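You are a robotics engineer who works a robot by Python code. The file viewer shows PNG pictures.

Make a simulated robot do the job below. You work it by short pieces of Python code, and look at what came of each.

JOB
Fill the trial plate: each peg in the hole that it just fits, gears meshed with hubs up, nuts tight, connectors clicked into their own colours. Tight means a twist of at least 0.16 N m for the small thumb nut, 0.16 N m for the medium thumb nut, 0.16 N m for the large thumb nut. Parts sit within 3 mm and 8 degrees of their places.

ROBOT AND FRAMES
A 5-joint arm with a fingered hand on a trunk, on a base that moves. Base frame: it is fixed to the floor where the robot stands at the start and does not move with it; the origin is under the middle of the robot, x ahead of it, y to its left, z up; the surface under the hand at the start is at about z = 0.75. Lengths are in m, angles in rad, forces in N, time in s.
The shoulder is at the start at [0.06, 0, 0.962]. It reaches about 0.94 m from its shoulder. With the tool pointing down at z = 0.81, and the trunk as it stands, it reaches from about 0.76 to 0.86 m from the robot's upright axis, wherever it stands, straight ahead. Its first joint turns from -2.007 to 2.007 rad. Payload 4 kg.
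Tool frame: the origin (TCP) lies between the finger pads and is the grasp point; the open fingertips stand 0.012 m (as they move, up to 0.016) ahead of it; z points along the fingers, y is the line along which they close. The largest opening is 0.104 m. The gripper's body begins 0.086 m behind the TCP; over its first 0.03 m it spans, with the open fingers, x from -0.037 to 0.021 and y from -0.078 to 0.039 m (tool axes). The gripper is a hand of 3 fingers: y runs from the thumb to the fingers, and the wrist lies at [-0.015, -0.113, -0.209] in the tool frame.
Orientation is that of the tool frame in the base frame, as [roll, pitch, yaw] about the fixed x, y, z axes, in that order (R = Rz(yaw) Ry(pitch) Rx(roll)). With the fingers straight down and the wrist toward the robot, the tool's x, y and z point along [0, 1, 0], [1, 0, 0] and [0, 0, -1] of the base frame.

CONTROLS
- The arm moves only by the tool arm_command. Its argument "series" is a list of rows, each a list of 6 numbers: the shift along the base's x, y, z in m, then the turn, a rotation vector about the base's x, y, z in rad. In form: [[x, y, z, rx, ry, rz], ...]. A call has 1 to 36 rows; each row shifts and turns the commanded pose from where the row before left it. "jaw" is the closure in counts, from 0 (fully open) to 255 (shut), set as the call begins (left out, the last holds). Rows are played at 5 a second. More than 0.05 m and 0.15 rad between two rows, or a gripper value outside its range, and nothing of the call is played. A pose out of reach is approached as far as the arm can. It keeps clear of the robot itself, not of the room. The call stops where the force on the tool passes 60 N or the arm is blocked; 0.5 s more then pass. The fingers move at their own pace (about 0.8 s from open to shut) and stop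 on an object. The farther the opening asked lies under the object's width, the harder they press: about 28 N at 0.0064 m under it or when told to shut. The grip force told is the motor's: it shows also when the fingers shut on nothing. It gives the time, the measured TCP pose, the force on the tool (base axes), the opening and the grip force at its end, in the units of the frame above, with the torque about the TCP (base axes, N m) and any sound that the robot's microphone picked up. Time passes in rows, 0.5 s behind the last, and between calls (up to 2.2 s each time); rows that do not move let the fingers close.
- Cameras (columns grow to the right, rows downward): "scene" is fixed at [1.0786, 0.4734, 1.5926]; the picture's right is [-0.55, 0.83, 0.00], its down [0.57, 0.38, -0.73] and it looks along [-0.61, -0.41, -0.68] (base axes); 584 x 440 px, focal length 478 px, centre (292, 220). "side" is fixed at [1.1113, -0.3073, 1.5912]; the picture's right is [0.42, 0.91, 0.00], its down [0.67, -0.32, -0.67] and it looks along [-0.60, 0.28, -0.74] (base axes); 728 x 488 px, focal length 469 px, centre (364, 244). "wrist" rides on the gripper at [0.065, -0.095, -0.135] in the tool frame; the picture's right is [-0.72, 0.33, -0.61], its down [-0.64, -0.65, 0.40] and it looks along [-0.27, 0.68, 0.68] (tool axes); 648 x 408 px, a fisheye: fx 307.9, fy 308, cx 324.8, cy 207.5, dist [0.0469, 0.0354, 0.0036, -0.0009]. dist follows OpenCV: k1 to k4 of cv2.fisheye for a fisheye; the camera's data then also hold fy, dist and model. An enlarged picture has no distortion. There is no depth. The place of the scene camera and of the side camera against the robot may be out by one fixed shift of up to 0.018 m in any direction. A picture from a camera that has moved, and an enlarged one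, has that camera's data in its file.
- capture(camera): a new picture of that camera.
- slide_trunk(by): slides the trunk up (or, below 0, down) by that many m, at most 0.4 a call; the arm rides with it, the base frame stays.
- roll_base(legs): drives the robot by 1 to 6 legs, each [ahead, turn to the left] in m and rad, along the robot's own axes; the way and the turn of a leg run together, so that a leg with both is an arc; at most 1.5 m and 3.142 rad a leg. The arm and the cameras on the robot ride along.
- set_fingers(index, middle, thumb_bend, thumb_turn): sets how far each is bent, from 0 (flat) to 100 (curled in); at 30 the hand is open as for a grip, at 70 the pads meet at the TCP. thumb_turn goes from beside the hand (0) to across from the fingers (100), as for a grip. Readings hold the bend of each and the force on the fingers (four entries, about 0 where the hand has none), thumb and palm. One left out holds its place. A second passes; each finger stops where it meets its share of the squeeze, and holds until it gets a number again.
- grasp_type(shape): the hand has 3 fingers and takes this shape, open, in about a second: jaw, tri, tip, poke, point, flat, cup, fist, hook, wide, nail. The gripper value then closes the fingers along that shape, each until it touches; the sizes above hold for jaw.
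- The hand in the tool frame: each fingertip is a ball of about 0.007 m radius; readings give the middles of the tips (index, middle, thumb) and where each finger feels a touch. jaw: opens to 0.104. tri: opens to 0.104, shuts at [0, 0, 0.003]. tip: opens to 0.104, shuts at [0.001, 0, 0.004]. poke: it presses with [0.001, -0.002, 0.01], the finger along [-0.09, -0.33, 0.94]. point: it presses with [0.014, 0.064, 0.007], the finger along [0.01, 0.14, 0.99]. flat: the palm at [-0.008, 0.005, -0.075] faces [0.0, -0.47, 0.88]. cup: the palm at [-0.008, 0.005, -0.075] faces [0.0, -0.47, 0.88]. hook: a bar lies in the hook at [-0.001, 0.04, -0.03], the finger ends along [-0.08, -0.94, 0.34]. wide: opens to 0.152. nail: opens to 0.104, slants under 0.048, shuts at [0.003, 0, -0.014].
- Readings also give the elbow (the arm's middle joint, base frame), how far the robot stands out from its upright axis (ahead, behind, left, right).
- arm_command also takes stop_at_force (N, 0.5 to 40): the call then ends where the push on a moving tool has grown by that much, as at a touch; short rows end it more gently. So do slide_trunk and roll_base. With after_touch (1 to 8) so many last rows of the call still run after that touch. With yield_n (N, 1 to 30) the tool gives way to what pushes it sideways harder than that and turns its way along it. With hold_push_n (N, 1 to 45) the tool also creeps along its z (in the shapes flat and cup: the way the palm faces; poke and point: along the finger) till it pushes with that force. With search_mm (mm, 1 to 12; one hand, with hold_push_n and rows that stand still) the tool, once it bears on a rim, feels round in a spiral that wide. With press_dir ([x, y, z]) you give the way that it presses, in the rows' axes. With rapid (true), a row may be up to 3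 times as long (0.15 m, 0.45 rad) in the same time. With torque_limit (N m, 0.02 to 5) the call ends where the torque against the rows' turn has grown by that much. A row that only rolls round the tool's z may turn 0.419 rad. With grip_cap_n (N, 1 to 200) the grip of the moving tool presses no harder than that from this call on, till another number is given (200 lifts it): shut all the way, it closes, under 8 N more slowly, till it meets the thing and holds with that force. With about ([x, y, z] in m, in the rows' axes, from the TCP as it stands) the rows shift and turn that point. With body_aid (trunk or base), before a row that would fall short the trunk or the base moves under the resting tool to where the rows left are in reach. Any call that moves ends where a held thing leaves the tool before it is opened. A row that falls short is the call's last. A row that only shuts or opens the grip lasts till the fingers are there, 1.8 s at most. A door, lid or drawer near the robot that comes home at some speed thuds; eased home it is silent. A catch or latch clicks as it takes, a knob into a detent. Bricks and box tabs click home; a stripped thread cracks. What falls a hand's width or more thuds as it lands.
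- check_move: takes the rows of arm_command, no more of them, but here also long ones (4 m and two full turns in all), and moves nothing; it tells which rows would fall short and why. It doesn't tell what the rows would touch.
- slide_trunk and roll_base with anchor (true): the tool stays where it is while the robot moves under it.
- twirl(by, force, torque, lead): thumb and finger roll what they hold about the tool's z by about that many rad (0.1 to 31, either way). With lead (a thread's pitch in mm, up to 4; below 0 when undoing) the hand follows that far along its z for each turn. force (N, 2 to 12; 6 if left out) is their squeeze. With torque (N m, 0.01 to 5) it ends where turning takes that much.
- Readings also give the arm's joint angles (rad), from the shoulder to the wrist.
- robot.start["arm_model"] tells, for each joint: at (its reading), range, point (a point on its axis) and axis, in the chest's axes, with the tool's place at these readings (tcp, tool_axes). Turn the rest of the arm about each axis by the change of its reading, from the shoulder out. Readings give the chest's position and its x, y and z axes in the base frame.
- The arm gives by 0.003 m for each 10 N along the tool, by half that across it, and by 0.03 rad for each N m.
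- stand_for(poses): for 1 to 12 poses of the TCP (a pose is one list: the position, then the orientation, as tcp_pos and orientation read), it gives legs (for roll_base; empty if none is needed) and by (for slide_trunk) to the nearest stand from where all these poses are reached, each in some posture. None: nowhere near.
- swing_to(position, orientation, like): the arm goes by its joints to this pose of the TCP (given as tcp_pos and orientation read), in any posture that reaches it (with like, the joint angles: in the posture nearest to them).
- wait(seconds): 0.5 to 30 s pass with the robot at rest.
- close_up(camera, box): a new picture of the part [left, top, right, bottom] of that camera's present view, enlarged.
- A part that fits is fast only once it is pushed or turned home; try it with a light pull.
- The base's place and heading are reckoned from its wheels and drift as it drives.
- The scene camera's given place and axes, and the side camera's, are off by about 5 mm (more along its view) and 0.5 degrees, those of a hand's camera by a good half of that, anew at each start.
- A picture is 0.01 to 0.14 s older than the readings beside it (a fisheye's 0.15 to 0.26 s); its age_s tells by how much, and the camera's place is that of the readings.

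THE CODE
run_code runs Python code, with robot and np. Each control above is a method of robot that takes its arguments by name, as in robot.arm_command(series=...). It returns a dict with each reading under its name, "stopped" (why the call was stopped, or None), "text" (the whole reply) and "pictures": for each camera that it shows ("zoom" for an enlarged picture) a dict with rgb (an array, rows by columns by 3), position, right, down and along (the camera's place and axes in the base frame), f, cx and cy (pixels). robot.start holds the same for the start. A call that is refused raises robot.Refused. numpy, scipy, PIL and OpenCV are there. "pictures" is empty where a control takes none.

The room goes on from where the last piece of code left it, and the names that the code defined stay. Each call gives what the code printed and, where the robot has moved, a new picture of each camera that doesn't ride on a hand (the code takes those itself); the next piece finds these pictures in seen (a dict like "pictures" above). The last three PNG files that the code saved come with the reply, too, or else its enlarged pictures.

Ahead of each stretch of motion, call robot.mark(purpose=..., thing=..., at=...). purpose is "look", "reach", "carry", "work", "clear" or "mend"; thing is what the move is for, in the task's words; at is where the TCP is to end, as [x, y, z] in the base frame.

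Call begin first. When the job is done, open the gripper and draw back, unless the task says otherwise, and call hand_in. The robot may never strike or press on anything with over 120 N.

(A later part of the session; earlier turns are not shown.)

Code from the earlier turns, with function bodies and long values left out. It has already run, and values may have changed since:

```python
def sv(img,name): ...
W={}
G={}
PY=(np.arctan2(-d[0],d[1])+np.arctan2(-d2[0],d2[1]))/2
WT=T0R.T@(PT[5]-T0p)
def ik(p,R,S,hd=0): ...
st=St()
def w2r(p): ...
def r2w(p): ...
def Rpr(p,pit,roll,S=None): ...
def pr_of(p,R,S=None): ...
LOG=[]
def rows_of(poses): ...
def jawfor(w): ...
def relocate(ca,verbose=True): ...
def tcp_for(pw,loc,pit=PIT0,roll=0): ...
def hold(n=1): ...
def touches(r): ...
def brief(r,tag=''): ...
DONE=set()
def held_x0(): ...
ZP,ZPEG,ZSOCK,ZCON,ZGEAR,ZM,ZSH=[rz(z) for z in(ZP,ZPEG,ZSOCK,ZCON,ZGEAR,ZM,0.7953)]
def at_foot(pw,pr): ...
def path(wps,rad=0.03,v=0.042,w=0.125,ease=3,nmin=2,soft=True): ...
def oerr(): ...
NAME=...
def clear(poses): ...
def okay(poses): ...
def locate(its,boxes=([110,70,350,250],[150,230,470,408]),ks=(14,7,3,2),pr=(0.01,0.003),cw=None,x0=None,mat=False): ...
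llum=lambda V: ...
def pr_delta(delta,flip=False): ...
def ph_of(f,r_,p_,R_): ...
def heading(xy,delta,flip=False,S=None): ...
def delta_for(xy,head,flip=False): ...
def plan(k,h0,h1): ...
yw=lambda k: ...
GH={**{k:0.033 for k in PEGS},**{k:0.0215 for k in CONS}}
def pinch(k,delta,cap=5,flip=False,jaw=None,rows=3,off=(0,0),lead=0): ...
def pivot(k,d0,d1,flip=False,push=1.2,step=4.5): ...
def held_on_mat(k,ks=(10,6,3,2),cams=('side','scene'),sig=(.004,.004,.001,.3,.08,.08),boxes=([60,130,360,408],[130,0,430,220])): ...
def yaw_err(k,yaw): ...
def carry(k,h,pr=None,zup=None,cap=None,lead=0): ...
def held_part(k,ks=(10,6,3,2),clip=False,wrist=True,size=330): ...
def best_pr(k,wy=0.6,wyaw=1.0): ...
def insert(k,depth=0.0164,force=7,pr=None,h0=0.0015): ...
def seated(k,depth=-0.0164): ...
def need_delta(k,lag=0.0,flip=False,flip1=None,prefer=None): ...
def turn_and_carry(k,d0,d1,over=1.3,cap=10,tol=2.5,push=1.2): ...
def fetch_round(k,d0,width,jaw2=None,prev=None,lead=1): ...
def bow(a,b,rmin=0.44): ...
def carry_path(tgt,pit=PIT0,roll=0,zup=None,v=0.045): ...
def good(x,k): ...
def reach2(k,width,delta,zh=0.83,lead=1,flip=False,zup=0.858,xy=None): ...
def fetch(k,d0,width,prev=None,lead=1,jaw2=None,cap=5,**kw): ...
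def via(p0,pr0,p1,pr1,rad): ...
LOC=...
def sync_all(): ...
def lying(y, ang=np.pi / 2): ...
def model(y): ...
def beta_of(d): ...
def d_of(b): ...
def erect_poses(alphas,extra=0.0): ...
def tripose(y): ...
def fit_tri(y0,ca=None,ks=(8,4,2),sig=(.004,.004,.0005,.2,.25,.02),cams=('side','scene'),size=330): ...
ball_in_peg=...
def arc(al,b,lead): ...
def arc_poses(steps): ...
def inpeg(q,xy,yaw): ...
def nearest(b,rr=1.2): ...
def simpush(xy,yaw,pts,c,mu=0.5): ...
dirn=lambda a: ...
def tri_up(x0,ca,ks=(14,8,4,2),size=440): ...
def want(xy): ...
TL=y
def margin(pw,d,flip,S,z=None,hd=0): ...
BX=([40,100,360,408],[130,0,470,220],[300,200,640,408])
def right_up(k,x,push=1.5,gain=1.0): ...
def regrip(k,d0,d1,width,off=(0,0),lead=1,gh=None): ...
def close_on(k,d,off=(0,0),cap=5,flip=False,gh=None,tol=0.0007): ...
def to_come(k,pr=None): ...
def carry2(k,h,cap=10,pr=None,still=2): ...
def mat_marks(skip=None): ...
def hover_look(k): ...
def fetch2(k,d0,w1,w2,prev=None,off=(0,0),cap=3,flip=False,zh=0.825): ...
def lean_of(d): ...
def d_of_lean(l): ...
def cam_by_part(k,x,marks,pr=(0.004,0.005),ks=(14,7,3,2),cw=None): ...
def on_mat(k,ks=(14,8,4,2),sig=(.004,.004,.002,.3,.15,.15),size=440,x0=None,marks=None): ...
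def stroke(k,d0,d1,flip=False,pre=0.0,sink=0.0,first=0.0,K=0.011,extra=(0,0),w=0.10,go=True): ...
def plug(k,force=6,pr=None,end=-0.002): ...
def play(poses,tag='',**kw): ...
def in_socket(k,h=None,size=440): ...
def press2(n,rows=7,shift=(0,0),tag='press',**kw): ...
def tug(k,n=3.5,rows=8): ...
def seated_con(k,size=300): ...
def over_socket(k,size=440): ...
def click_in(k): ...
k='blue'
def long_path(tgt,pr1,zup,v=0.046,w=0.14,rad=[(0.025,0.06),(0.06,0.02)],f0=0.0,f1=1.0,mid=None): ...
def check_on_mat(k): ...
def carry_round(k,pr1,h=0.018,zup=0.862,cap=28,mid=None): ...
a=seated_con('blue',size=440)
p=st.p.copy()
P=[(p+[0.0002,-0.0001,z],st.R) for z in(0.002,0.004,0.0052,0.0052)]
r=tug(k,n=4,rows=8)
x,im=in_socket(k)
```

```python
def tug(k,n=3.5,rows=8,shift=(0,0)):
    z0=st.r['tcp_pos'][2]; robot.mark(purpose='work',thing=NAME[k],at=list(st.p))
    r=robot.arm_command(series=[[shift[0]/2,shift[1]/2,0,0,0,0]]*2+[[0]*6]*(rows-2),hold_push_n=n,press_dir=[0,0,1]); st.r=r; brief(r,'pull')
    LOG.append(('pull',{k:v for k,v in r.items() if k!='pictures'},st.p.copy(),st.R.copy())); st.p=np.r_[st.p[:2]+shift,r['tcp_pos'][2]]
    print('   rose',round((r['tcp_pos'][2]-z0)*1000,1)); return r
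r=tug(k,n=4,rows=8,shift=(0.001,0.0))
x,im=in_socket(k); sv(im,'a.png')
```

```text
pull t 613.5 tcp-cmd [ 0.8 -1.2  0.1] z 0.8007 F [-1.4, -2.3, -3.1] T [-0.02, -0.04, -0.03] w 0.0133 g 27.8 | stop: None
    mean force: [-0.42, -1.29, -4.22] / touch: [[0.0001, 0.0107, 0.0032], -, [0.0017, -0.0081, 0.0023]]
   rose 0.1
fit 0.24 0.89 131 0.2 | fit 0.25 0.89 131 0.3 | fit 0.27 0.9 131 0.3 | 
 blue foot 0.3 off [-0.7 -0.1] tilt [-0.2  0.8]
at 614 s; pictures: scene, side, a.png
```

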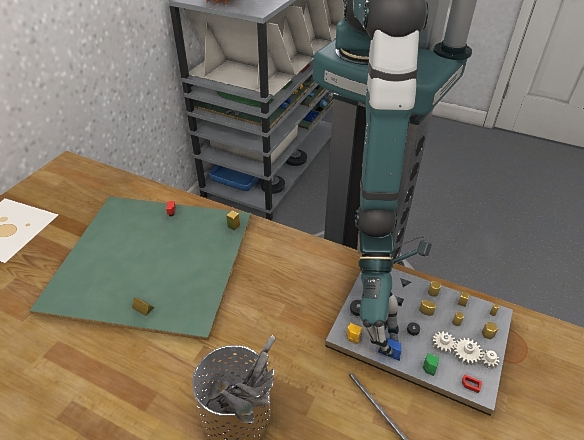

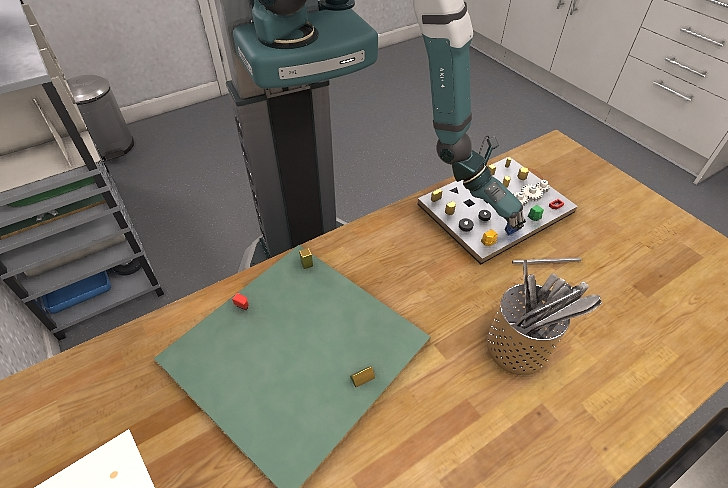

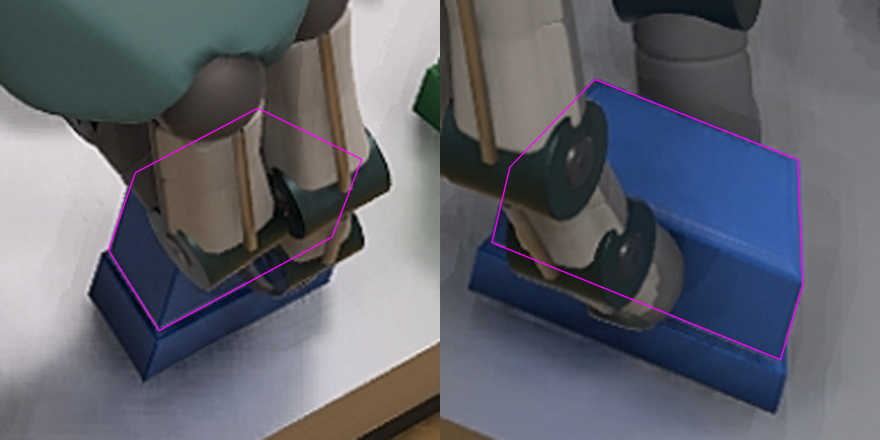

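```python
k='red'; d0=delta_for(W[k]['xy'],W[k]['yaw'],flip=True); dN=delta_for(G[k]['xy'],PY); print(np.degrees([d0,dN]))
def Dw(pw,d,flip,S):
    pr=pr_delta(np.radians(d),flip); p=w2r(pw); R=Rpr(p,*pr,S); return np.linalg.norm(p+R@WT-S)
u_=(W[k]['xy']-st.S[:2]); u_/=np.linalg.norm(u_)
for dz in(0,-0.05,-0.1,-0.15,-0.2,-0.25):
    S=st.S+[0,0,dz]; print(dz,[(d,i,margin(np.r_[W[k]['xy']-u_*i,z],d,True,S),round(Dw(np.r_[W[k]['xy']-u_*i,z],d,True,S),3)) for d,i,z in((np.degrees(d0).round(),0,0.783),(np.degrees(d0).round(),0,0.86),(-37,0,0.78),(-37,0.02,0.78),(-37,0.02,0.86))])
```

```text
[-21.6546 -36.0055]
0 [(np.float64(-22.0), 0, '4:+0.32', np.float64(0.691)), (np.float64(-22.0), 0, '5:+0.35', np.float64(0.669)), (-37, 0, None, np.float64(0.735)), (-37, 0.02, None, np.float64(0.716)), (-37, 0.02, '4:+0.10', np.float64(0.691))]
-0.05 [(np.float64(-22.0), 0, '5:+0.35', np.float64(0.675)), (np.float64(-22.0), 0, '4:+0.33', np.float64(0.659)), (-37, 0, None, np.float64(0.718)), (-37, 0.02, None, np.float64(0.699)), (-37, 0.02, '4:+0.12', np.float64(0.679))]
-0.1 [(np.float64(-22.0), 0, '4:+0.34', np.float64(0.664)), (np.float64(-22.0), 0, '4:+0.28', np.float64(0.653)), (-37, 0, None, np.float64(0.705)), (-37, 0.02, '4:+0.12', np.float64(0.685)), (-37, 0.02, '4:+0.09', np.float64(0.67))]
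-0.15 [(np.float64(-22.0), 0, '4:+0.31', np.float64(0.655)), (np.float64(-22.0), 0, '4:+0.21', np.float64(0.65)), (-37, 0, '4:-0.05', np.float64(0.695)), (-37, 0.02, '4:+0.11', np.float64(0.675)), (-37, 0.02, '4:+0.04', np.float64(0.666))]
-0.2 [(np.float64(-22.0), 0, '4:+0.25', np.float64(0.651)), (np.float64(-22.0), 0, '4:+0.13', np.float64(0.652)), (-37, 0, '4:-0.05', np.float64(0.688)), (-37, 0.02, '4:+0.08', np.float64(0.668)), (-37, 0.02, '4:-0.03', np.float64(0.665))]
-0.25 [(np.float64(-22.0), 0, '4:+0.17', np.float64(0.65)), (np.float64(-22.0), 0, '4:+0.03', np.float64(0.657)), (-37, 0, '4:-0.10', np.float64(0.685)), (-37, 0.02, '4:+0.02', np.float64(0.665)), (-37, 0.02, '4:-0.12', np.float64(0.668))]
at 614 s; pictures: none, as the robot has not moved
```

```python
GH[k]=0.0245; prf=pr_delta(d0,True); offR=-0.0007*dirn(np.degrees(W[k]['yaw']))+0.0005*dirn(np.degrees(W[k]['yaw'])+90)
tgt=tcp_for(np.r_[W[k]['xy']+offR,ZM+GH[k]],LOC,*prf); hv=np.r_[tgt[:2],0.822+st.t[2]]
P=hold(1)+long_path(hv,prf,0.862); P+=P[-1:]*2; print(len(P),clear(P))
print(robot.check_move(series=rows_of(P[:-2]+[(tgt,Rpr(tgt,*prf))]))['text'][:300])
print(np.array([ik(p,R,st.S)[[0,1,3,5,6]] for p,R in P[-8:]+[(tgt,Rpr(tgt,*prf))]]).round(2))
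if okay(P) and robot.check_move(series=rows_of(P[:-2]+[(tgt,Rpr(tgt,*prf))]))['text'].startswith('every row'):
    robot.mark(purpose='reach',thing=NAME[k],at=list(tgt))
    r=play(P,'reach',jaw=jawfor(0.030)); print(oerr(),r['joint angles'])
    a=seated_con('blue',size=330); ok,b=check_on_mat(k); c,x=hover_look(k); sv(np.hstack([a,b,c]),'c.png')
```

```text
29 0.11970295275927052
every row is in reach
fingertips at the last pose, as now bent (base frame): [[0.478, -0.278, 0.785], [0.509, -0.275, 0.843], [0.494, -0.299, 0.787]]
[[ 0.38  1.17  1.24  1.26 -2.28]
 [ 0.45  1.24  1.09  1.41 -2.44]
 [ 0.51  1.35  0.9   1.57 -2.6 ]
 [ 0.53  1.45  0.76  1.64 -2.66]
 [ 0.53  1.49  0.72  1.64 -2.66]
 [ 0.53  1.5   0.71  1.64 -2.66]
 [ 0.53  1.5   0.71  1.64 -2.66]
 [ 0.53  1.5   0.71  1.64 -2.66]
 [ 0.53  1.62  0.57  1.66 -2.66]]
reach t 621.0 tcp-cmd [ 0.7 -1.6 -1.1] z 0.8212 F [0.3, 0.5, 0.5] T [-0.03, 0.01, -0.04] w 0.0328 g 0.1 | stop: None
    mean force: [0.02, -0.17, -0.05]
[ 0.37 -0.06  0.3 ] [0.536, 1.504, 0.0, 0.698, 0.0, 1.648, -2.67]
blue fit 0.16 0.99 185 off [-0.3  0. ] foot 0.2 yaw -0.6
fit 0.2 0.99 226 red [0.1 0.1 0.1] [-0.1  0.1 -0.1]
locate 0.13 0.92 159 shift [-0.4  2.3 -0.8] change [ 1.5  0.5 -1. ] rot err [0.16 0.01 0.53]
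part [ 0.4 -0.5] -0.1 0.82 137
at 621 s; pictures: scene, side, c.png
```

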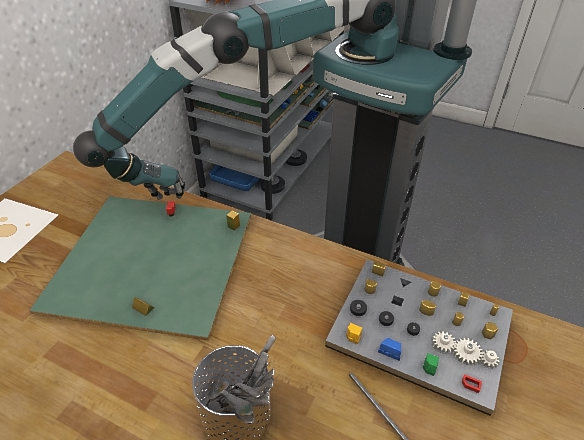

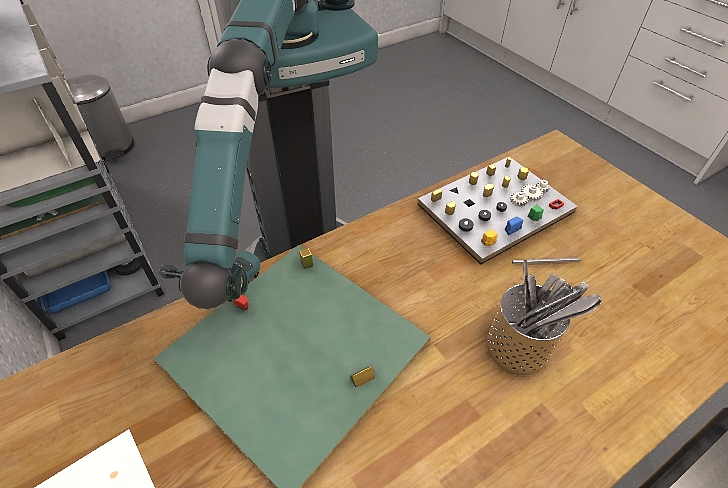

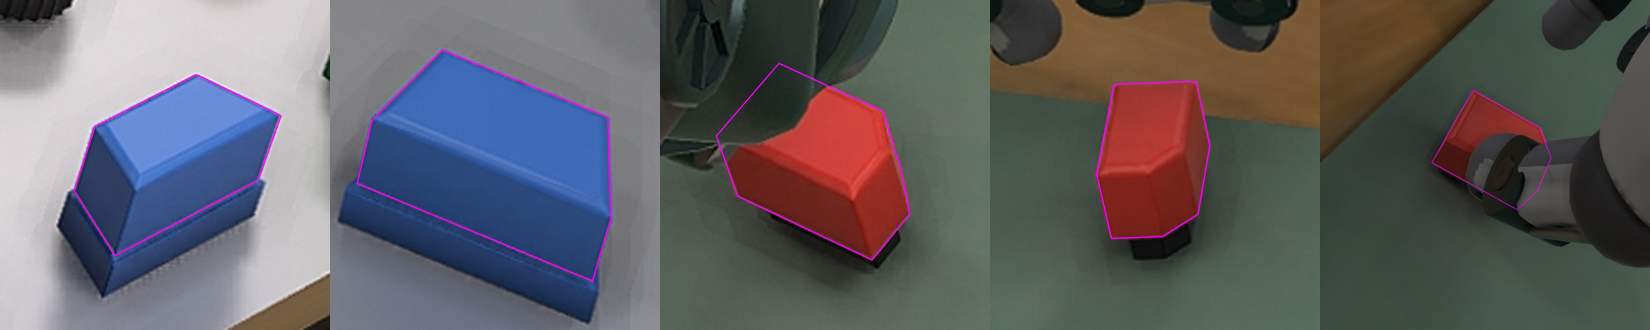

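```python
if pinch(k,d0,cap=3,off=offR,flip=True):
    x,im=on_mat(k); sv(im,'b.png'); W[k]['xy']=x[:2].copy(); W[k]['yaw']=x[3]
    if st.fit['inl']>0.75 and np.abs(st.lean).max()<5:
        q0=r2w(st.p+st.R@LOC); q1=np.r_[0.459,-0.219,q0[2]-(x[2]-ZM)]; pe=tcp_for(q1,LOC,*prf); h0=np.arctan2(st.R[1,1],st.R[0,1])
        P=path([(st.p+[0,0,0.012],)+tuple(prf),(pe+[0,0,0.012],)+tuple(prf),(pe,)+tuple(prf)],rad=0.01,v=0.028,ease=2); P+=P[-1:]*2
        print(margin(q1-[0,0,0.004],-39,True,st.S),Dw(q1-[0,0,0.004],-39,True,st.S))
        if okay(P):
            robot.mark(purpose='carry',thing=NAME[k],at=list(pe)); r=play(P,'hop'); touches(r)
            xh=held_x0(); x,im=on_mat(k,x0=xh); sv(im,'a.png'); W[k]['xy']=x[:2].copy(); W[k]['yaw']=x[3]
            d3=need_delta(k,prefer=np.radians(-36)); print(np.degrees(d3))
```

```text
down t 622.1 tcp-cmd [-0.6 -2.5  1.5] z 0.7886 F [-0.8, -0.2, 0.1] T [-0.01, -0.01, 0.01] w 0.0328 g 0.1 | stop: None
close t 623.7 tcp-cmd [ 0.3 -2.2  1.6] z 0.7887 F [0.6, -0.4, 0.1] T [-0.04, 0.02, -0.03] w 0.011 g 2.5 | stop: None
    mean force: [-0.06, -0.06, 0.29] / touch: [[-0.0002, 0.0066, 0.0055], -, [-0.0001, -0.0104, 0.0042]]
   tips [[0.0002, 0.0118, 0.0046], [-0.0093, -0.0033, -0.0516], [0.0002, -0.0173, 0.0026]] ff [3.6, 0.0, 0.1, 0.0, 3.5, 0.0] bend [64.0, 96.0, 63.0, 100.0]
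held [-7.7 -1.4 26.7] tilt [0. 0.] yaw 127.6 
fit 0.13 0.97 74 locate 0.08 1.0 91 fit 0.23 0.74 289 shift [ 0.1  1.6 -1.8] change [ 0.5 -0.7 -1. ] rot err [0.12 0.05 0.48]
moved [0.3 0. ] z 1.3 yaw diff 1.4
held [-7.8 -2.5 26.4] tilt [-1.2 -0. ] yaw 129.0 
   lean about pinch, across [0.7 1. ] part x from pinch 1.2 pinch in part [-0.   1.  24.2]
at 624 s; pictures: scene, side, b.png
```

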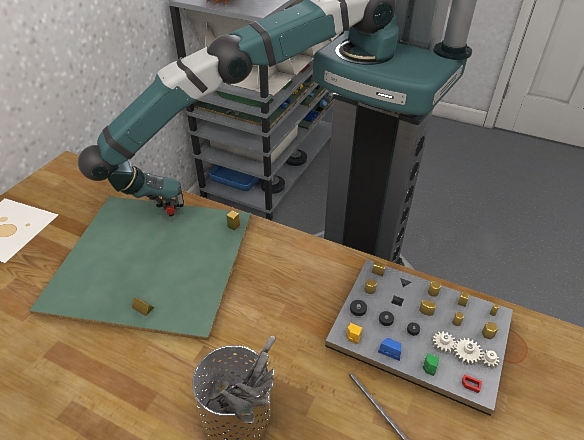

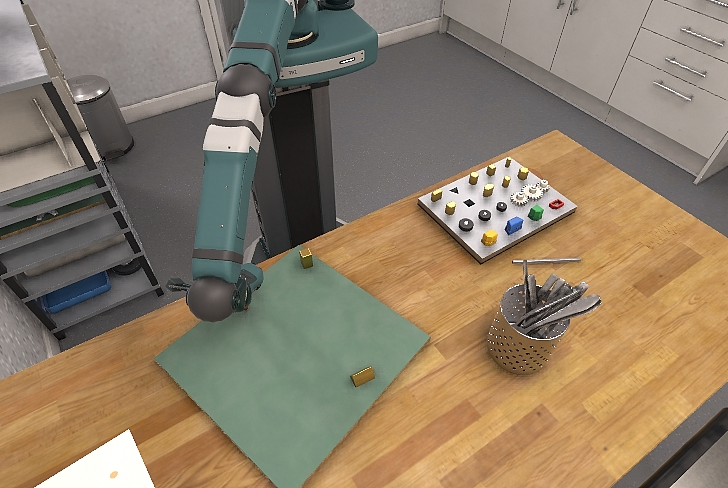

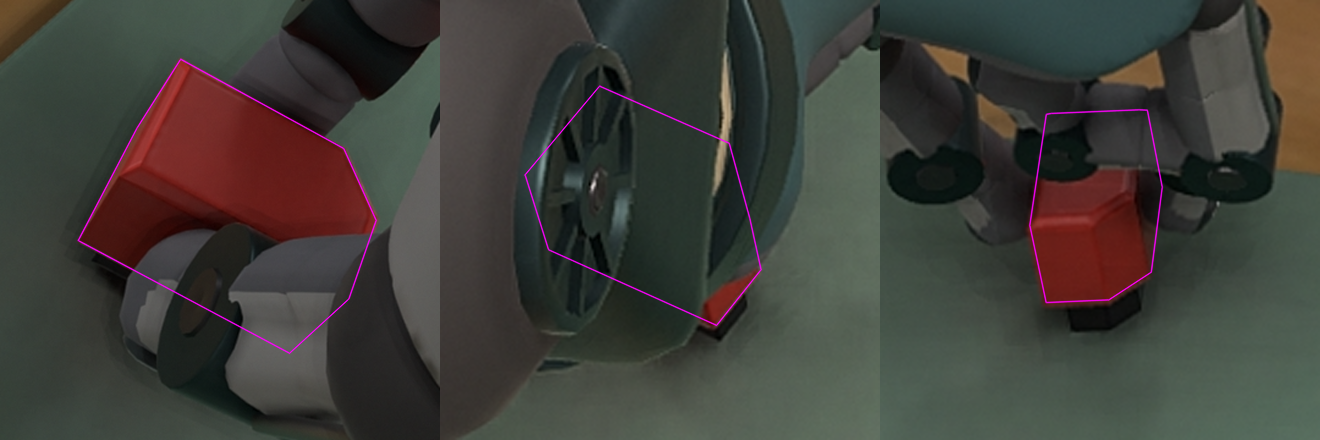

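```python
q0=r2w(st.p+st.R@LOC); q1=np.r_[0.459,-0.219,q0[2]-0.0008]; pe=tcp_for(q1,LOC,*prf)
P=path([(st.p+[0,0,0.012],)+tuple(prf),(pe+[0,0,0.012],)+tuple(prf),(pe,)+tuple(prf)],rad=0.01,v=0.028,ease=2); P+=P[-1:]*2
print(margin(q1-[0,0,0.004],-39,True,st.S),Dw(q1-[0,0,0.004],-39,True,st.S))
if okay(P):
    robot.mark(purpose='carry',thing=NAME[k],at=list(pe)); r=play(P,'hop'); touches(r)
    xh=held_x0(); xh[2]=ZM; x,im=on_mat(k,x0=xh); sv(im,'a.png'); W[k]['xy']=x[:2].copy(); W[k]['yaw']=x[3]
    d3=need_delta(k,prefer=np.radians(-36)); print(np.degrees(d3))
```

```text
4:+0.24 0.687486942797222
hop t 625.4 tcp-cmd [ 0.5 -2.   3. ] z 0.7893 F [1.7, 0.4, 3.0] T [-0.02, 0.0, 0.0] w 0.0115 g 3.0 | stop: None
    mean force: [1.29, 0.11, 2.46] / touch: [[0.001, 0.0057, 0.0046], -, [-0.0007, -0.0121, 0.0027]]
   tips [[0.0002, 0.0118, 0.0046], [-0.0093, -0.0033, -0.0516], [0.0005, -0.0177, 0.0029]] ff [3.2, 0.0, 0.1, 0.1, 3.7, 0.0] bend [65.0, 96.0, 63.0, 100.0]
fit 0.27 0.95 82 locate 0.08 1.0 82 fit 0.25 0.79 294 shift [ 0.   1.2 -1.7] change [-0.1 -0.3  0.1] rot err [0.13 0.05 0.46]
moved [ 1.  -0.4] z 1.9 yaw diff -1.0
held [-7.4 -3.6 25. ] tilt [-0.7 -0.1] yaw 133.8 
   lean about pinch, across [0.4 0.6] part x from pinch 0.1 pinch in part [ 1.3  0.9 22.8]
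-35.98679838732068
at 625 s; pictures: scene, side, a.png
```

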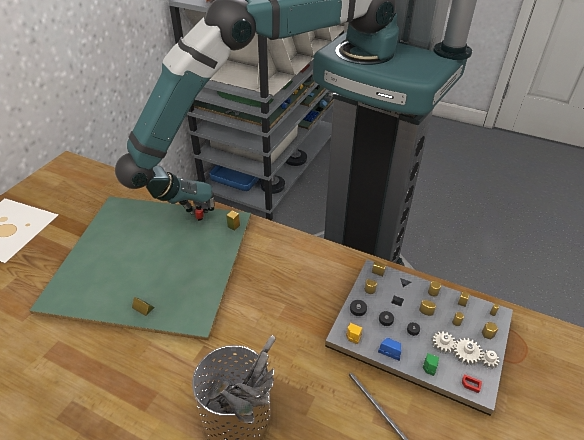

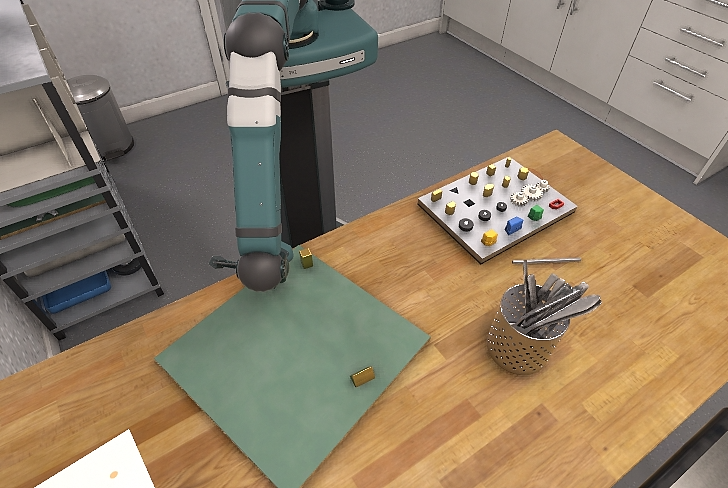

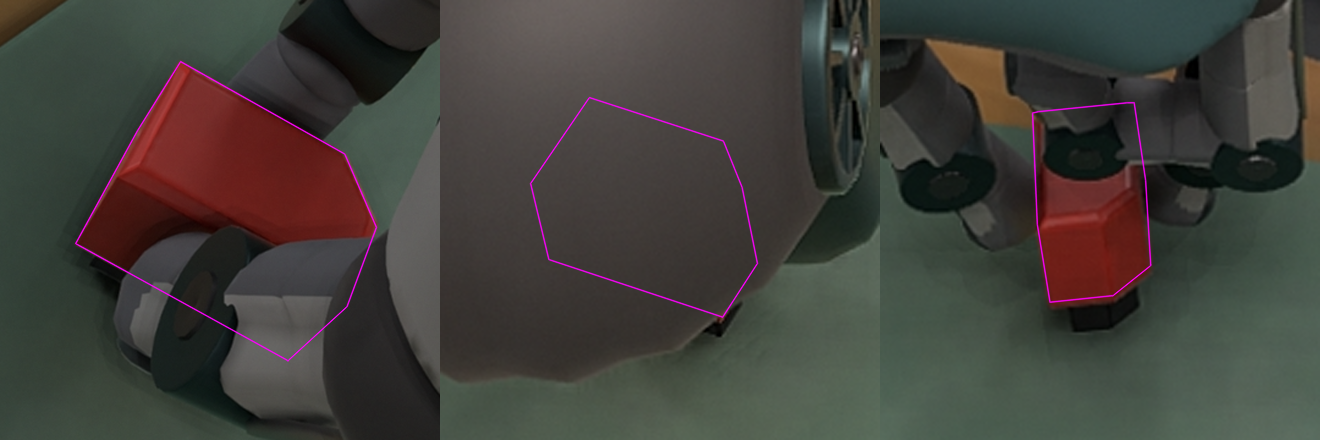

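```python
d3o=np.radians(-38)
r=stroke(k,d0,d3o,flip=True,K=0.008,pre=0.0,sink=0.0012,w=0.09)
x,im=on_mat(k); sv(im,'a.png'); W[k]['xy']=x[:2].copy(); W[k]['yaw']=x[3]; e=to_come(k,pr_delta(d3o))
```

```text
stroke t 627.3 tcp-cmd [ 0.7 -1.4  1.1] z 0.7857 F [1.0, 0.4, 1.6] T [0.02, -0.01, 0.01] w 0.0116 g 3.6 | stop: None
    mean force: [0.72, 0.19, 2.93] / touch: [[0.0008, 0.0062, 0.0035], -, [0.0011, -0.0117, 0.0032]]
   tips [[0.0005, 0.011, 0.0043], [-0.0093, -0.0033, -0.0516], [0.0009, -0.0184, 0.0034]] ff [3.0, 0.0, 0.0, 0.1, 3.3, 0.0] bend [65.0, 96.0, 63.0, 100.0]
hand turned -15.6 drift [-2.1 -1.5]
fit 0.05 1.0 26 locate 0.08 1.0 72 fit 0.15 0.87 243 shift [-0.3  0.9 -1.4] change [-0.3 -0.3  0.3] rot err [0.21 0.08 0.52]
moved [ 1.  -0.6] z 2.3 yaw diff 2.0
held [-13.   -4.5  19.7] tilt [-1.8 -0.7] yaw 120.2 
   lean about pinch, across [0.2 2. ] part x from pinch 2.1 pinch in part [ 1.8  1.1 20.9]
yaw error to come -0.4
at 627 s; pictures: scene, side, a.png
```

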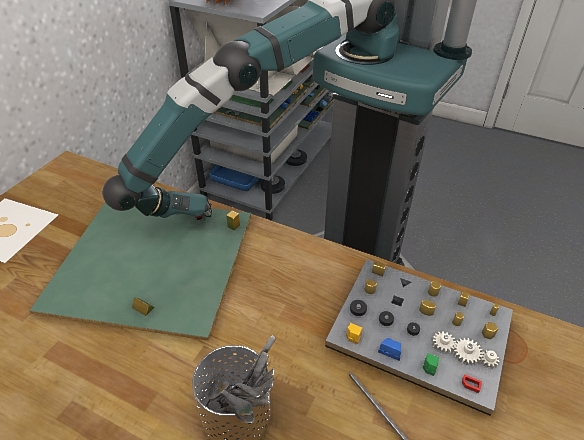

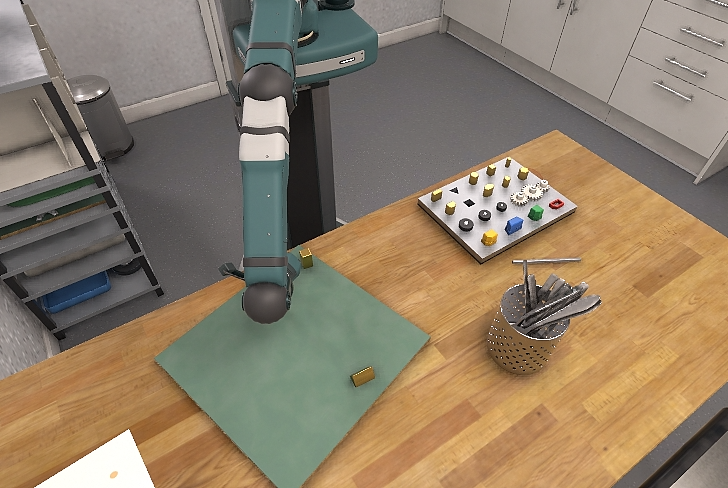

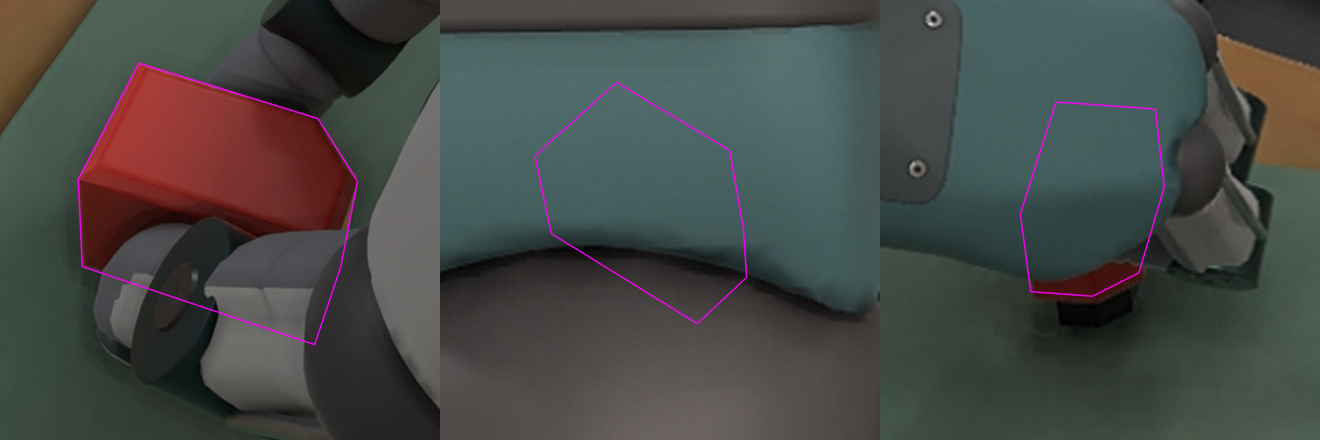

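```python
pr1=pr_delta(d3o+np.radians(0.7)); st.t=st.t+[0,0,0.002]
tgt=tcp_for(np.r_[G[k]['xy'],ZP+0.018],st.hp,*pr1)
P=hold(1)+long_path(tgt,pr1,0.864,rad=[(0.03,0.06),(0.07,0.028)]); P+=P[-1:]*2; print(len(P),np.round([(r2w(p+R@st.hp)[2]-ZP)*1000 for p,R in P[::2]]))
if okay(P):
    robot.mark(purpose='carry',thing=NAME[k],at=list(tgt-[0,0,0.018]))
    r=play(P,'carry',jaw=255,grip_cap_n=28); touches(r)
    x,ok=over_socket(k)
```

```text
29 [-13.  21.  67.  70.  73.  76.  77.  76.  73.  70.  68.  66.  35.  18.  18.]
carry t 633.2 tcp-cmd [ 0.4 -0.8 -0. ] z 0.8158 F [-0.1, 0.3, -0.9] T [-0.01, 0.01, -0.01] w 0.0087 g 28.2 | stop: None
    mean force: [-0.18, 0.04, -0.74] / touch: [[0.0003, 0.007, 0.0041], -, [0.0014, -0.0111, 0.0024]]
   tips [[0.0012, 0.01, 0.004], [-0.0087, -0.0018, -0.0594], [0.0021, -0.0154, 0.0036]] ff [27.6, 0.0, 0.1, 0.1, 27.6, 0.0] bend [67.0, 100.0, 64.0, 100.0]
locate 0.31 0.86 1116 shift [-0.1  1.   1.2] change [0.2 0.1 0.6] rot err [-0.24 -0.11  0.22]
fit 0.22 0.97 359 held [-12.9  -3.8  20.7] tilt [-0.2  3.3] yaw 6.6 ('off', array([0.4, 0.7]), 'h', np.float64(16.7))
yaw error -1.3
fit 0.1 0.98 148 held [-12.8  -4.   20.5] tilt [-0.5  4.5] yaw 6.6 ('off', array([0.2, 0.6]), 'h', np.float64(17.0))
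yaw error -1.2
held [-12.9  -3.9  20.6] tilt [-0.3  3.6] yaw 6.6 ('off', array([0.3, 0.6]), 'h', np.float64(16.8))
ok
at 633 s; pictures: scene, side, a.png, b.png
```

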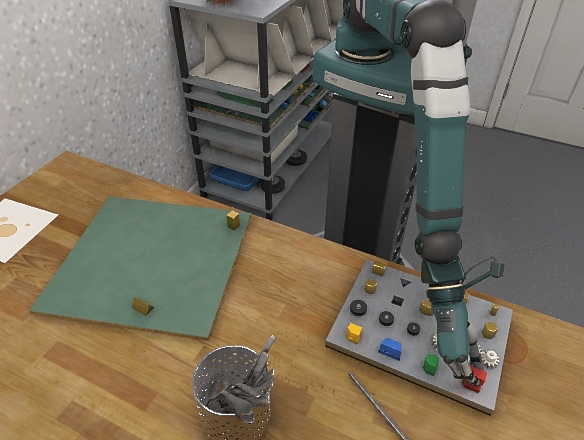

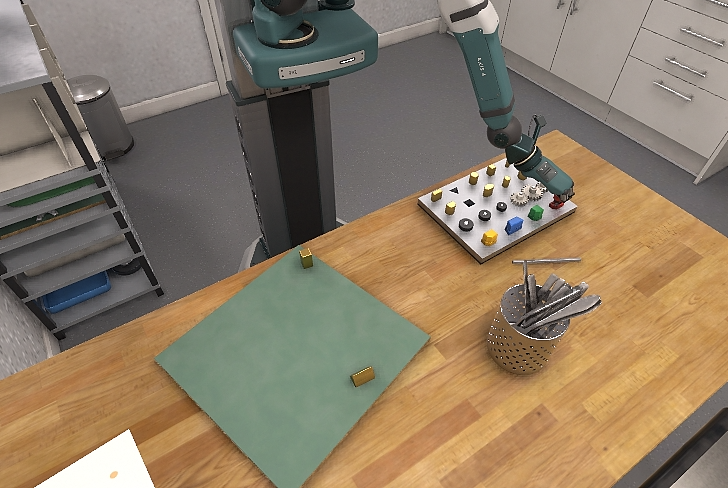

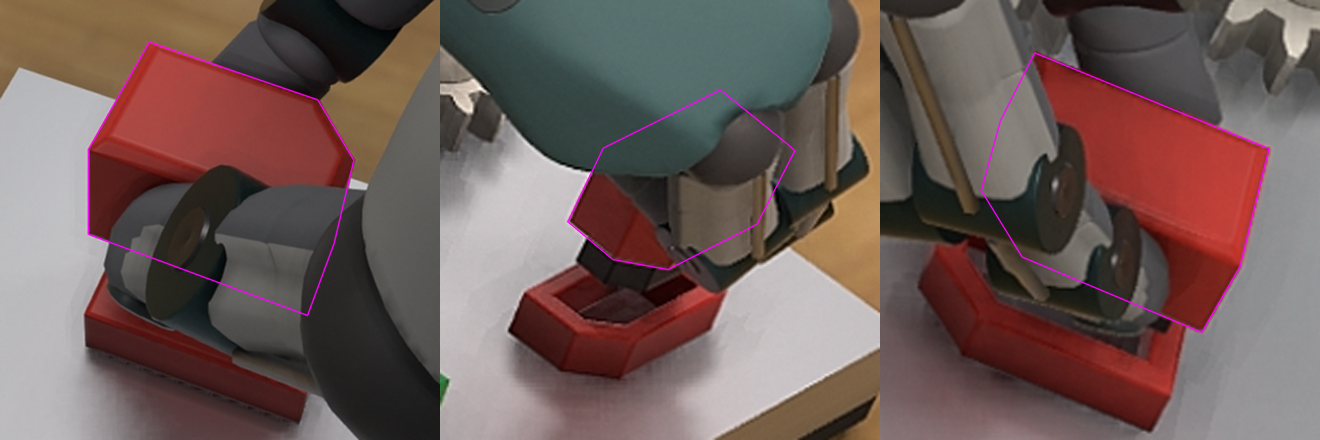

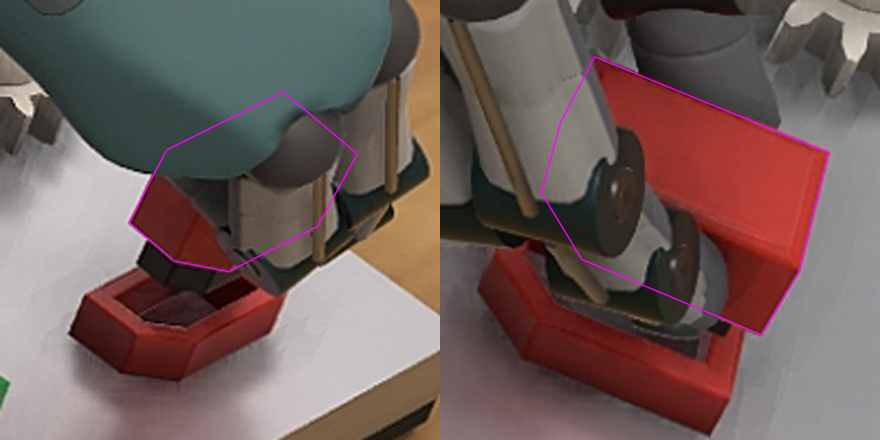

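```python
prb=best_pr(k); p,R=at_foot(np.r_[G[k]['xy'],ZSOCK+0.003],prb)
P=path([(p,)+prb],v=0.004,w=0.04,ease=1,soft=False); P+=P[-1:]*2
robot.mark(purpose='carry',thing=NAME[k],at=list(p-[0,0,0.013]))
r=play(P,'level'); x,ok=over_socket(k)
if ok:
    ft=plug(k,pr=prb)
    if ft<7.6:
        r=press2(20,rows=8,shift=(-0.0005,-0.0003)); touches(r)
        if 'snap' in r['text']: r=tug(k,n=3.5,rows=9,shift=(0.0008,0.0003))
    x,im=in_socket(k); sv(im,'c.png')
```

```text
left: lean about pinch, across, yaw [0.5 0.1 0.3]
level t 634.3 tcp-cmd [ 0.1 -1.  -0.1] z 0.8119 F [0.8, -0.1, -0.1] T [-0.02, 0.01, 0.0] w 0.0087 g 27.8 | stop: None
    mean force: [-0.05, 0.1, -0.16] / touch: [[0.0015, 0.0075, 0.004], -, [0.0012, -0.011, 0.0025]]
locate 0.35 0.84 1135 shift [-0.2  1.6  0.2] change [-0.1  0.6 -1. ] rot err [-0.06 -0.27  0.05]
fit 0.26 0.85 354 held [-13.   -3.5  21.1] tilt [ 0.8 -0.2] yaw 7.8 ('off', array([ 0.5, -0.3]), 'h', np.float64(13.3))
yaw error 0.0
fit 0.09 0.97 145 held [-12.6  -3.9  21.1] tilt [0.7 1. ] yaw 7.9 ('off', array([ 0.1, -0. ]), 'h', np.float64(13.5))
yaw error 0.1
held [-12.8  -3.7  21.1] tilt [0.7 0.2] yaw 7.9 ('off', array([ 0.3, -0.2]), 'h', np.float64(13.4))
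ok
plug t 636.7 tcp-cmd [ 0.4 -0.5 -0.1] z 0.8048 F [-0.1, 0.3, 1.1] T [0.01, -0.03, -0.04] w 0.0086 g 28.5 | stop: stopped in row 9: the force on the tool changed by as much as was asked; the commanded pose now lies on the row's line, as far along as the tool got
    touch: [[0.0007, 0.0071, 0.0042], -, [0.001, -0.0112, 0.0029]] / stopped in row 9: the force on the tool changed by as much as was asked; the commanded pose now lies on the row's line, as far along as the tool got
   tips [[0.0012, 0.01, 0.004], [-0.0087, -0.0018, -0.0594], [0.0015, -0.0147, 0.0024]] ff [27.3, 0.0, 0.0, 0.1, 27.7, 0.0] bend [67.0, 100.0, 64.0, 100.0]
   foot at 6.3
press t 638.4 tcp-cmd [ 0.3 -1.2 -7.3] z 0.7976 F [0.8, -3.0, 18.8] T [0.02, 0.12, 0.06] w 0.0093 g 27.9 | stop: None
    mean force: [0.02, -1.44, 13.94] / touch: [[0.0014, 0.0066, 0.0035], -, [0.0021, -0.0112, 0.0029]] / heard: snap
   foot at -1.0
   tips [[0.0012, 0.01, 0.004], [-0.0087, -0.0018, -0.0594], [0.0019, -0.015, 0.0029]] ff [30.4, 0.0, 0.1, 0.1, 30.4, 0.0] bend [67.0, 100.0, 64.0, 100.0]
pull t 640.4 tcp-cmd [ 1.6 -1.1  2. ] z 0.7996 F [-2.8, -2.3, -2.8] T [-0.03, 0.0, 0.04] w 0.0087 g 27.8 | stop: None
    mean force: [-1.68, -0.57, -6.22] / touch: [[0.0007, 0.0066, 0.0045], -, [0.0014, -0.0111, 0.0036]]
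   rose 2.0
fit 0.11 0.91 117 -0.0 | fit 0.11 0.91 117 -0.0 | fit 0.12 0.92 117 0.0 | 
 red foot 0.0 off [-0.3  0.1] tilt [0.9 0.6]
at 640 s; pictures: scene, side, a.png, b.png, c.png
```

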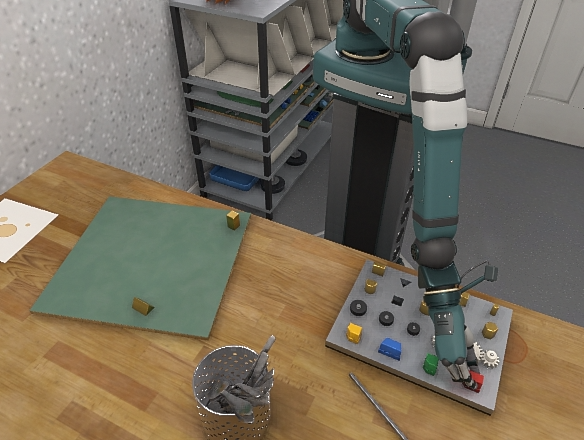

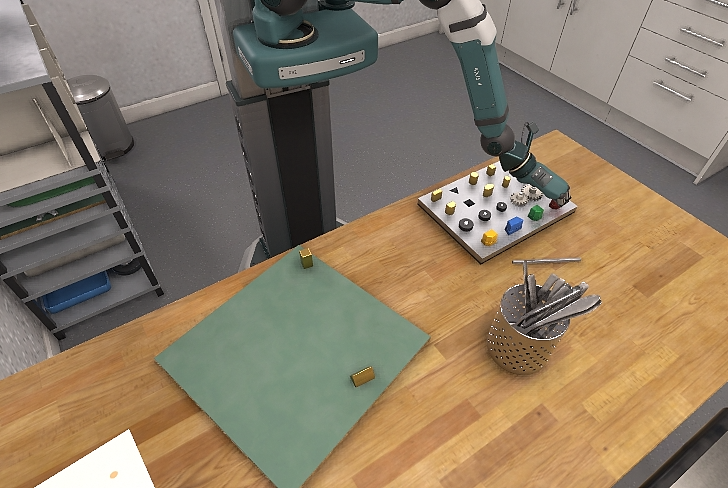

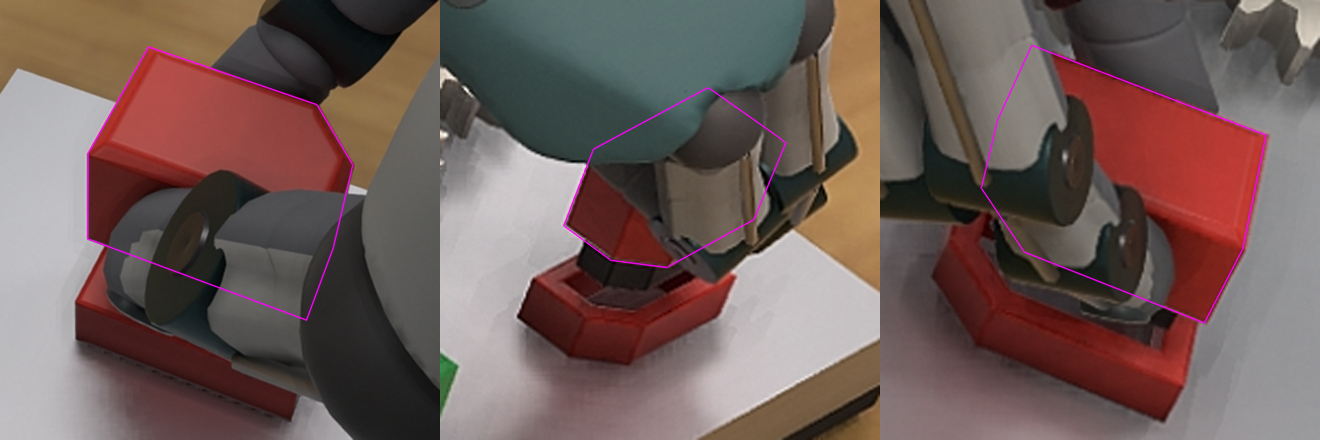

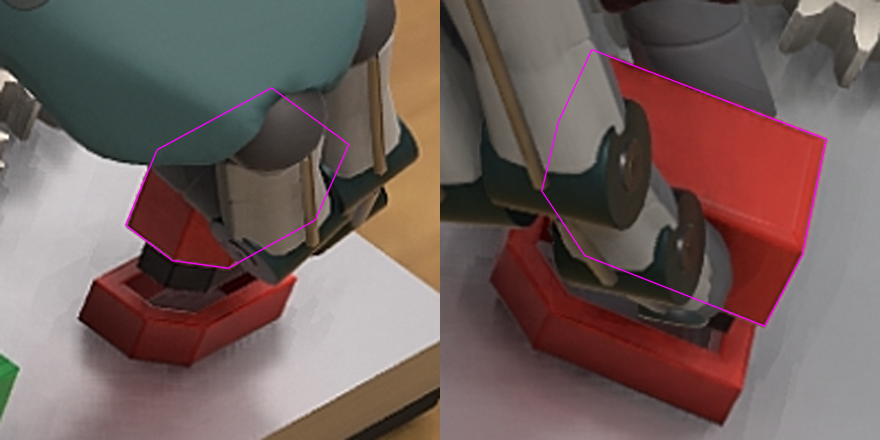

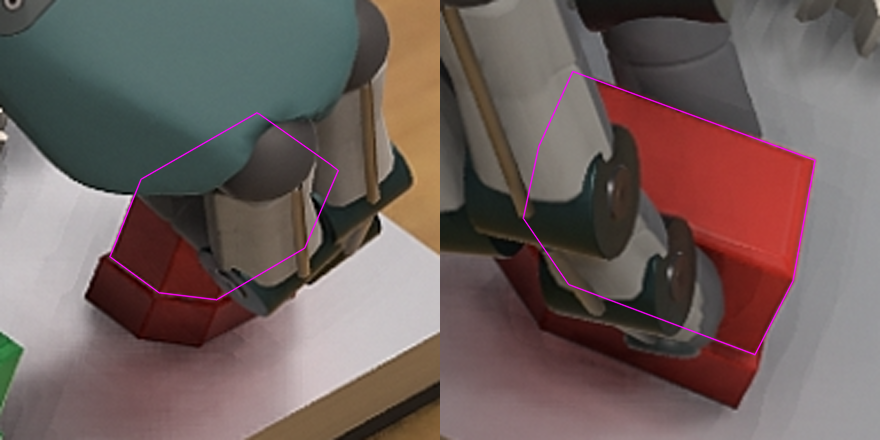

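```python
y,im=fit_tri(TL,None,size=330,ks=(6,3,2),sig=(.004,.004,.0003,.2,.005,.01)); TL=y
k='tri'; aw=np.radians(-73.0); dA=delta_for(TL[:2],aw+np.pi/2); pr=pr_delta(dA); print('delta',np.degrees(dA))
def tri_pt(y,s,n,side=0.0):
    a=np.r_[np.cos(y[3]),np.sin(y[3]),0]; return np.r_[y[:2],ZM]+a*s+[0,0,n]+side*np.array([-a[1],a[0],0])
LOCV=np.array([0.0006,-0.0020,0.0035])
hv=tcp_for(tri_pt(TL,0.0045,0.048),LOCV,*pr)
wps,rr=via(np.r_[st.p[:2],0.858],pr_of(st.p,st.R),np.r_[hv[:2],0.858],pr,[(0.025,0.06),(0.08,0.025)])
P=hold(1)+path(wps+[(hv,)+tuple(pr)],rad=rr,v=0.046); P+=P[-1:]*2; print(len(P),clear(P))
if okay(P):
    robot.mark(purpose='mend',thing=NAME[k],at=list(hv-[0,0,0.022]))
    r=play(P,'reach',jaw=jawfor(0.026))
    a=seated_con('red',size=330)
    ca=locate(mat_marks(),boxes=BX[:2],mat=True,pr=(0.004,0.004)); relocate(ca)
    y,im=fit_tri(TL,ca,size=330,ks=(6,3,2),sig=(.004,.004,.0003,.2,.005,.01)); ball_in_peg(y); sv(np.hstack([a,im]),'a.png')
```

```text
tri edge [ 0.739  -0.1091] 0.5 heading, raise, roll [-87.7   0.    0.2] 0.33 0.83 380
delta 25.55715429078033
23 0.02921350413304781
CUTLERY 0.02921350413304781
at 640 s; pictures: scene, side, 1223_zoom.png, 1224_zoom.png
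```

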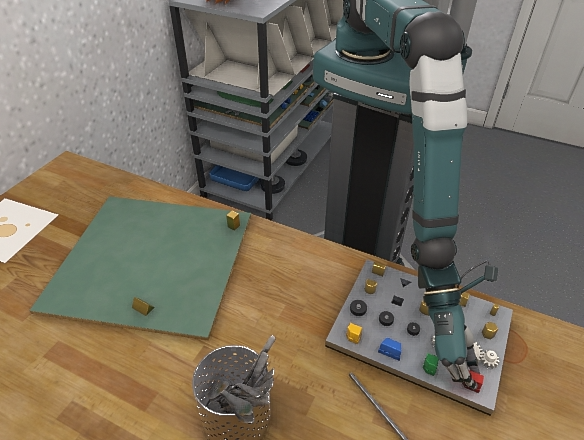

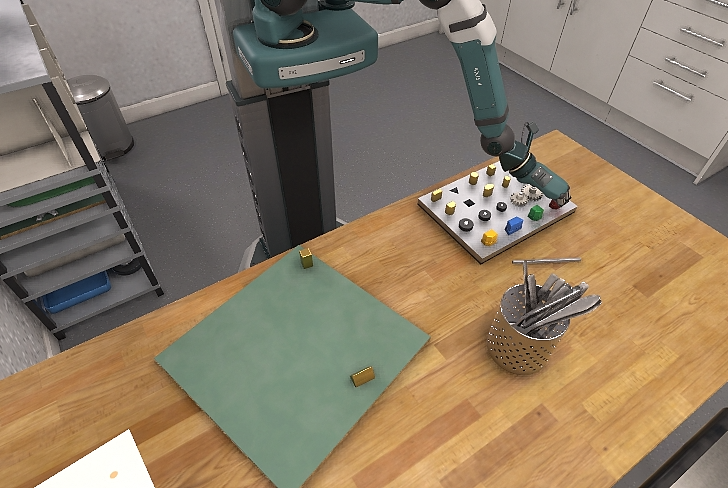

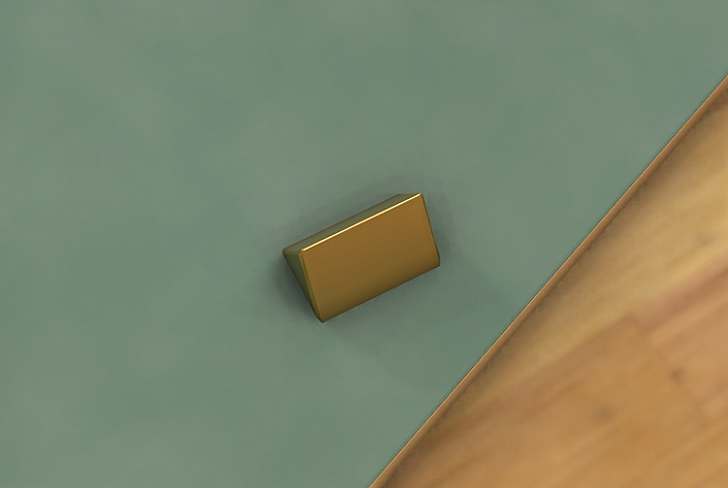

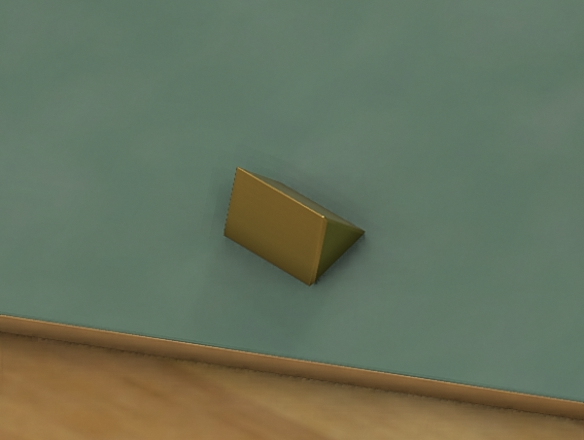

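```python
pr0=np.array(pr_of(st.p,st.R))
P=hold(1)+path([(np.r_[st.p[:2],0.858],)+tuple(pr0),(np.r_[0.575,0.13,0.858],)+tuple(pr0+0.58*(np.array(pr)-pr0)),(np.r_[hv[:2],0.858],)+tuple(pr),(hv,)+tuple(pr)],rad=[(0.025,0.06),0.15,(0.08,0.025)],v=0.046); P+=P[-1:]*2; print(len(P),clear(P))
if okay(P):
    robot.mark(purpose='mend',thing=NAME[k],at=list(hv-[0,0,0.022]))
    r=play(P,'reach',jaw=jawfor(0.026))
    a=seated_con('red',size=330)
    ca=locate(mat_marks(),boxes=BX[:2],mat=True,pr=(0.004,0.004)); relocate(ca)
    y,im=fit_tri(TL,ca,size=330,ks=(6,3,2),sig=(.004,.004,.0003,.2,.005,.01)); ball_in_peg(y); sv(np.hstack([a,im]),'a.png')
```

```text
23 0.08761907314316637
reach t 646.2 tcp-cmd [-0.1 -1.  -1.2] z 0.8106 F [0.4, 0.1, 0.7] T [-0.03, 0.0, 0.01] w 0.0251 g 0.0 | stop: None
    mean force: [-0.18, -0.28, 0.38]
red fit 0.08 0.98 167 off [-0.  -0.3] foot 0.0 yaw 1.6
locate 0.18 0.95 172 shift [-0.2  1.   1.8] change [ 0.1 -0.5  1.6] rot err [-0.1  -0.41  0.2 ]
tri edge [ 0.7391 -0.109 ] 0.6 heading, raise, roll [-87.8   0.    0.5] 0.27 0.88 574
pinch in peg: s 4.6 n 46.0 side -0.3
at 646 s; pictures: scene, side, a.png
```

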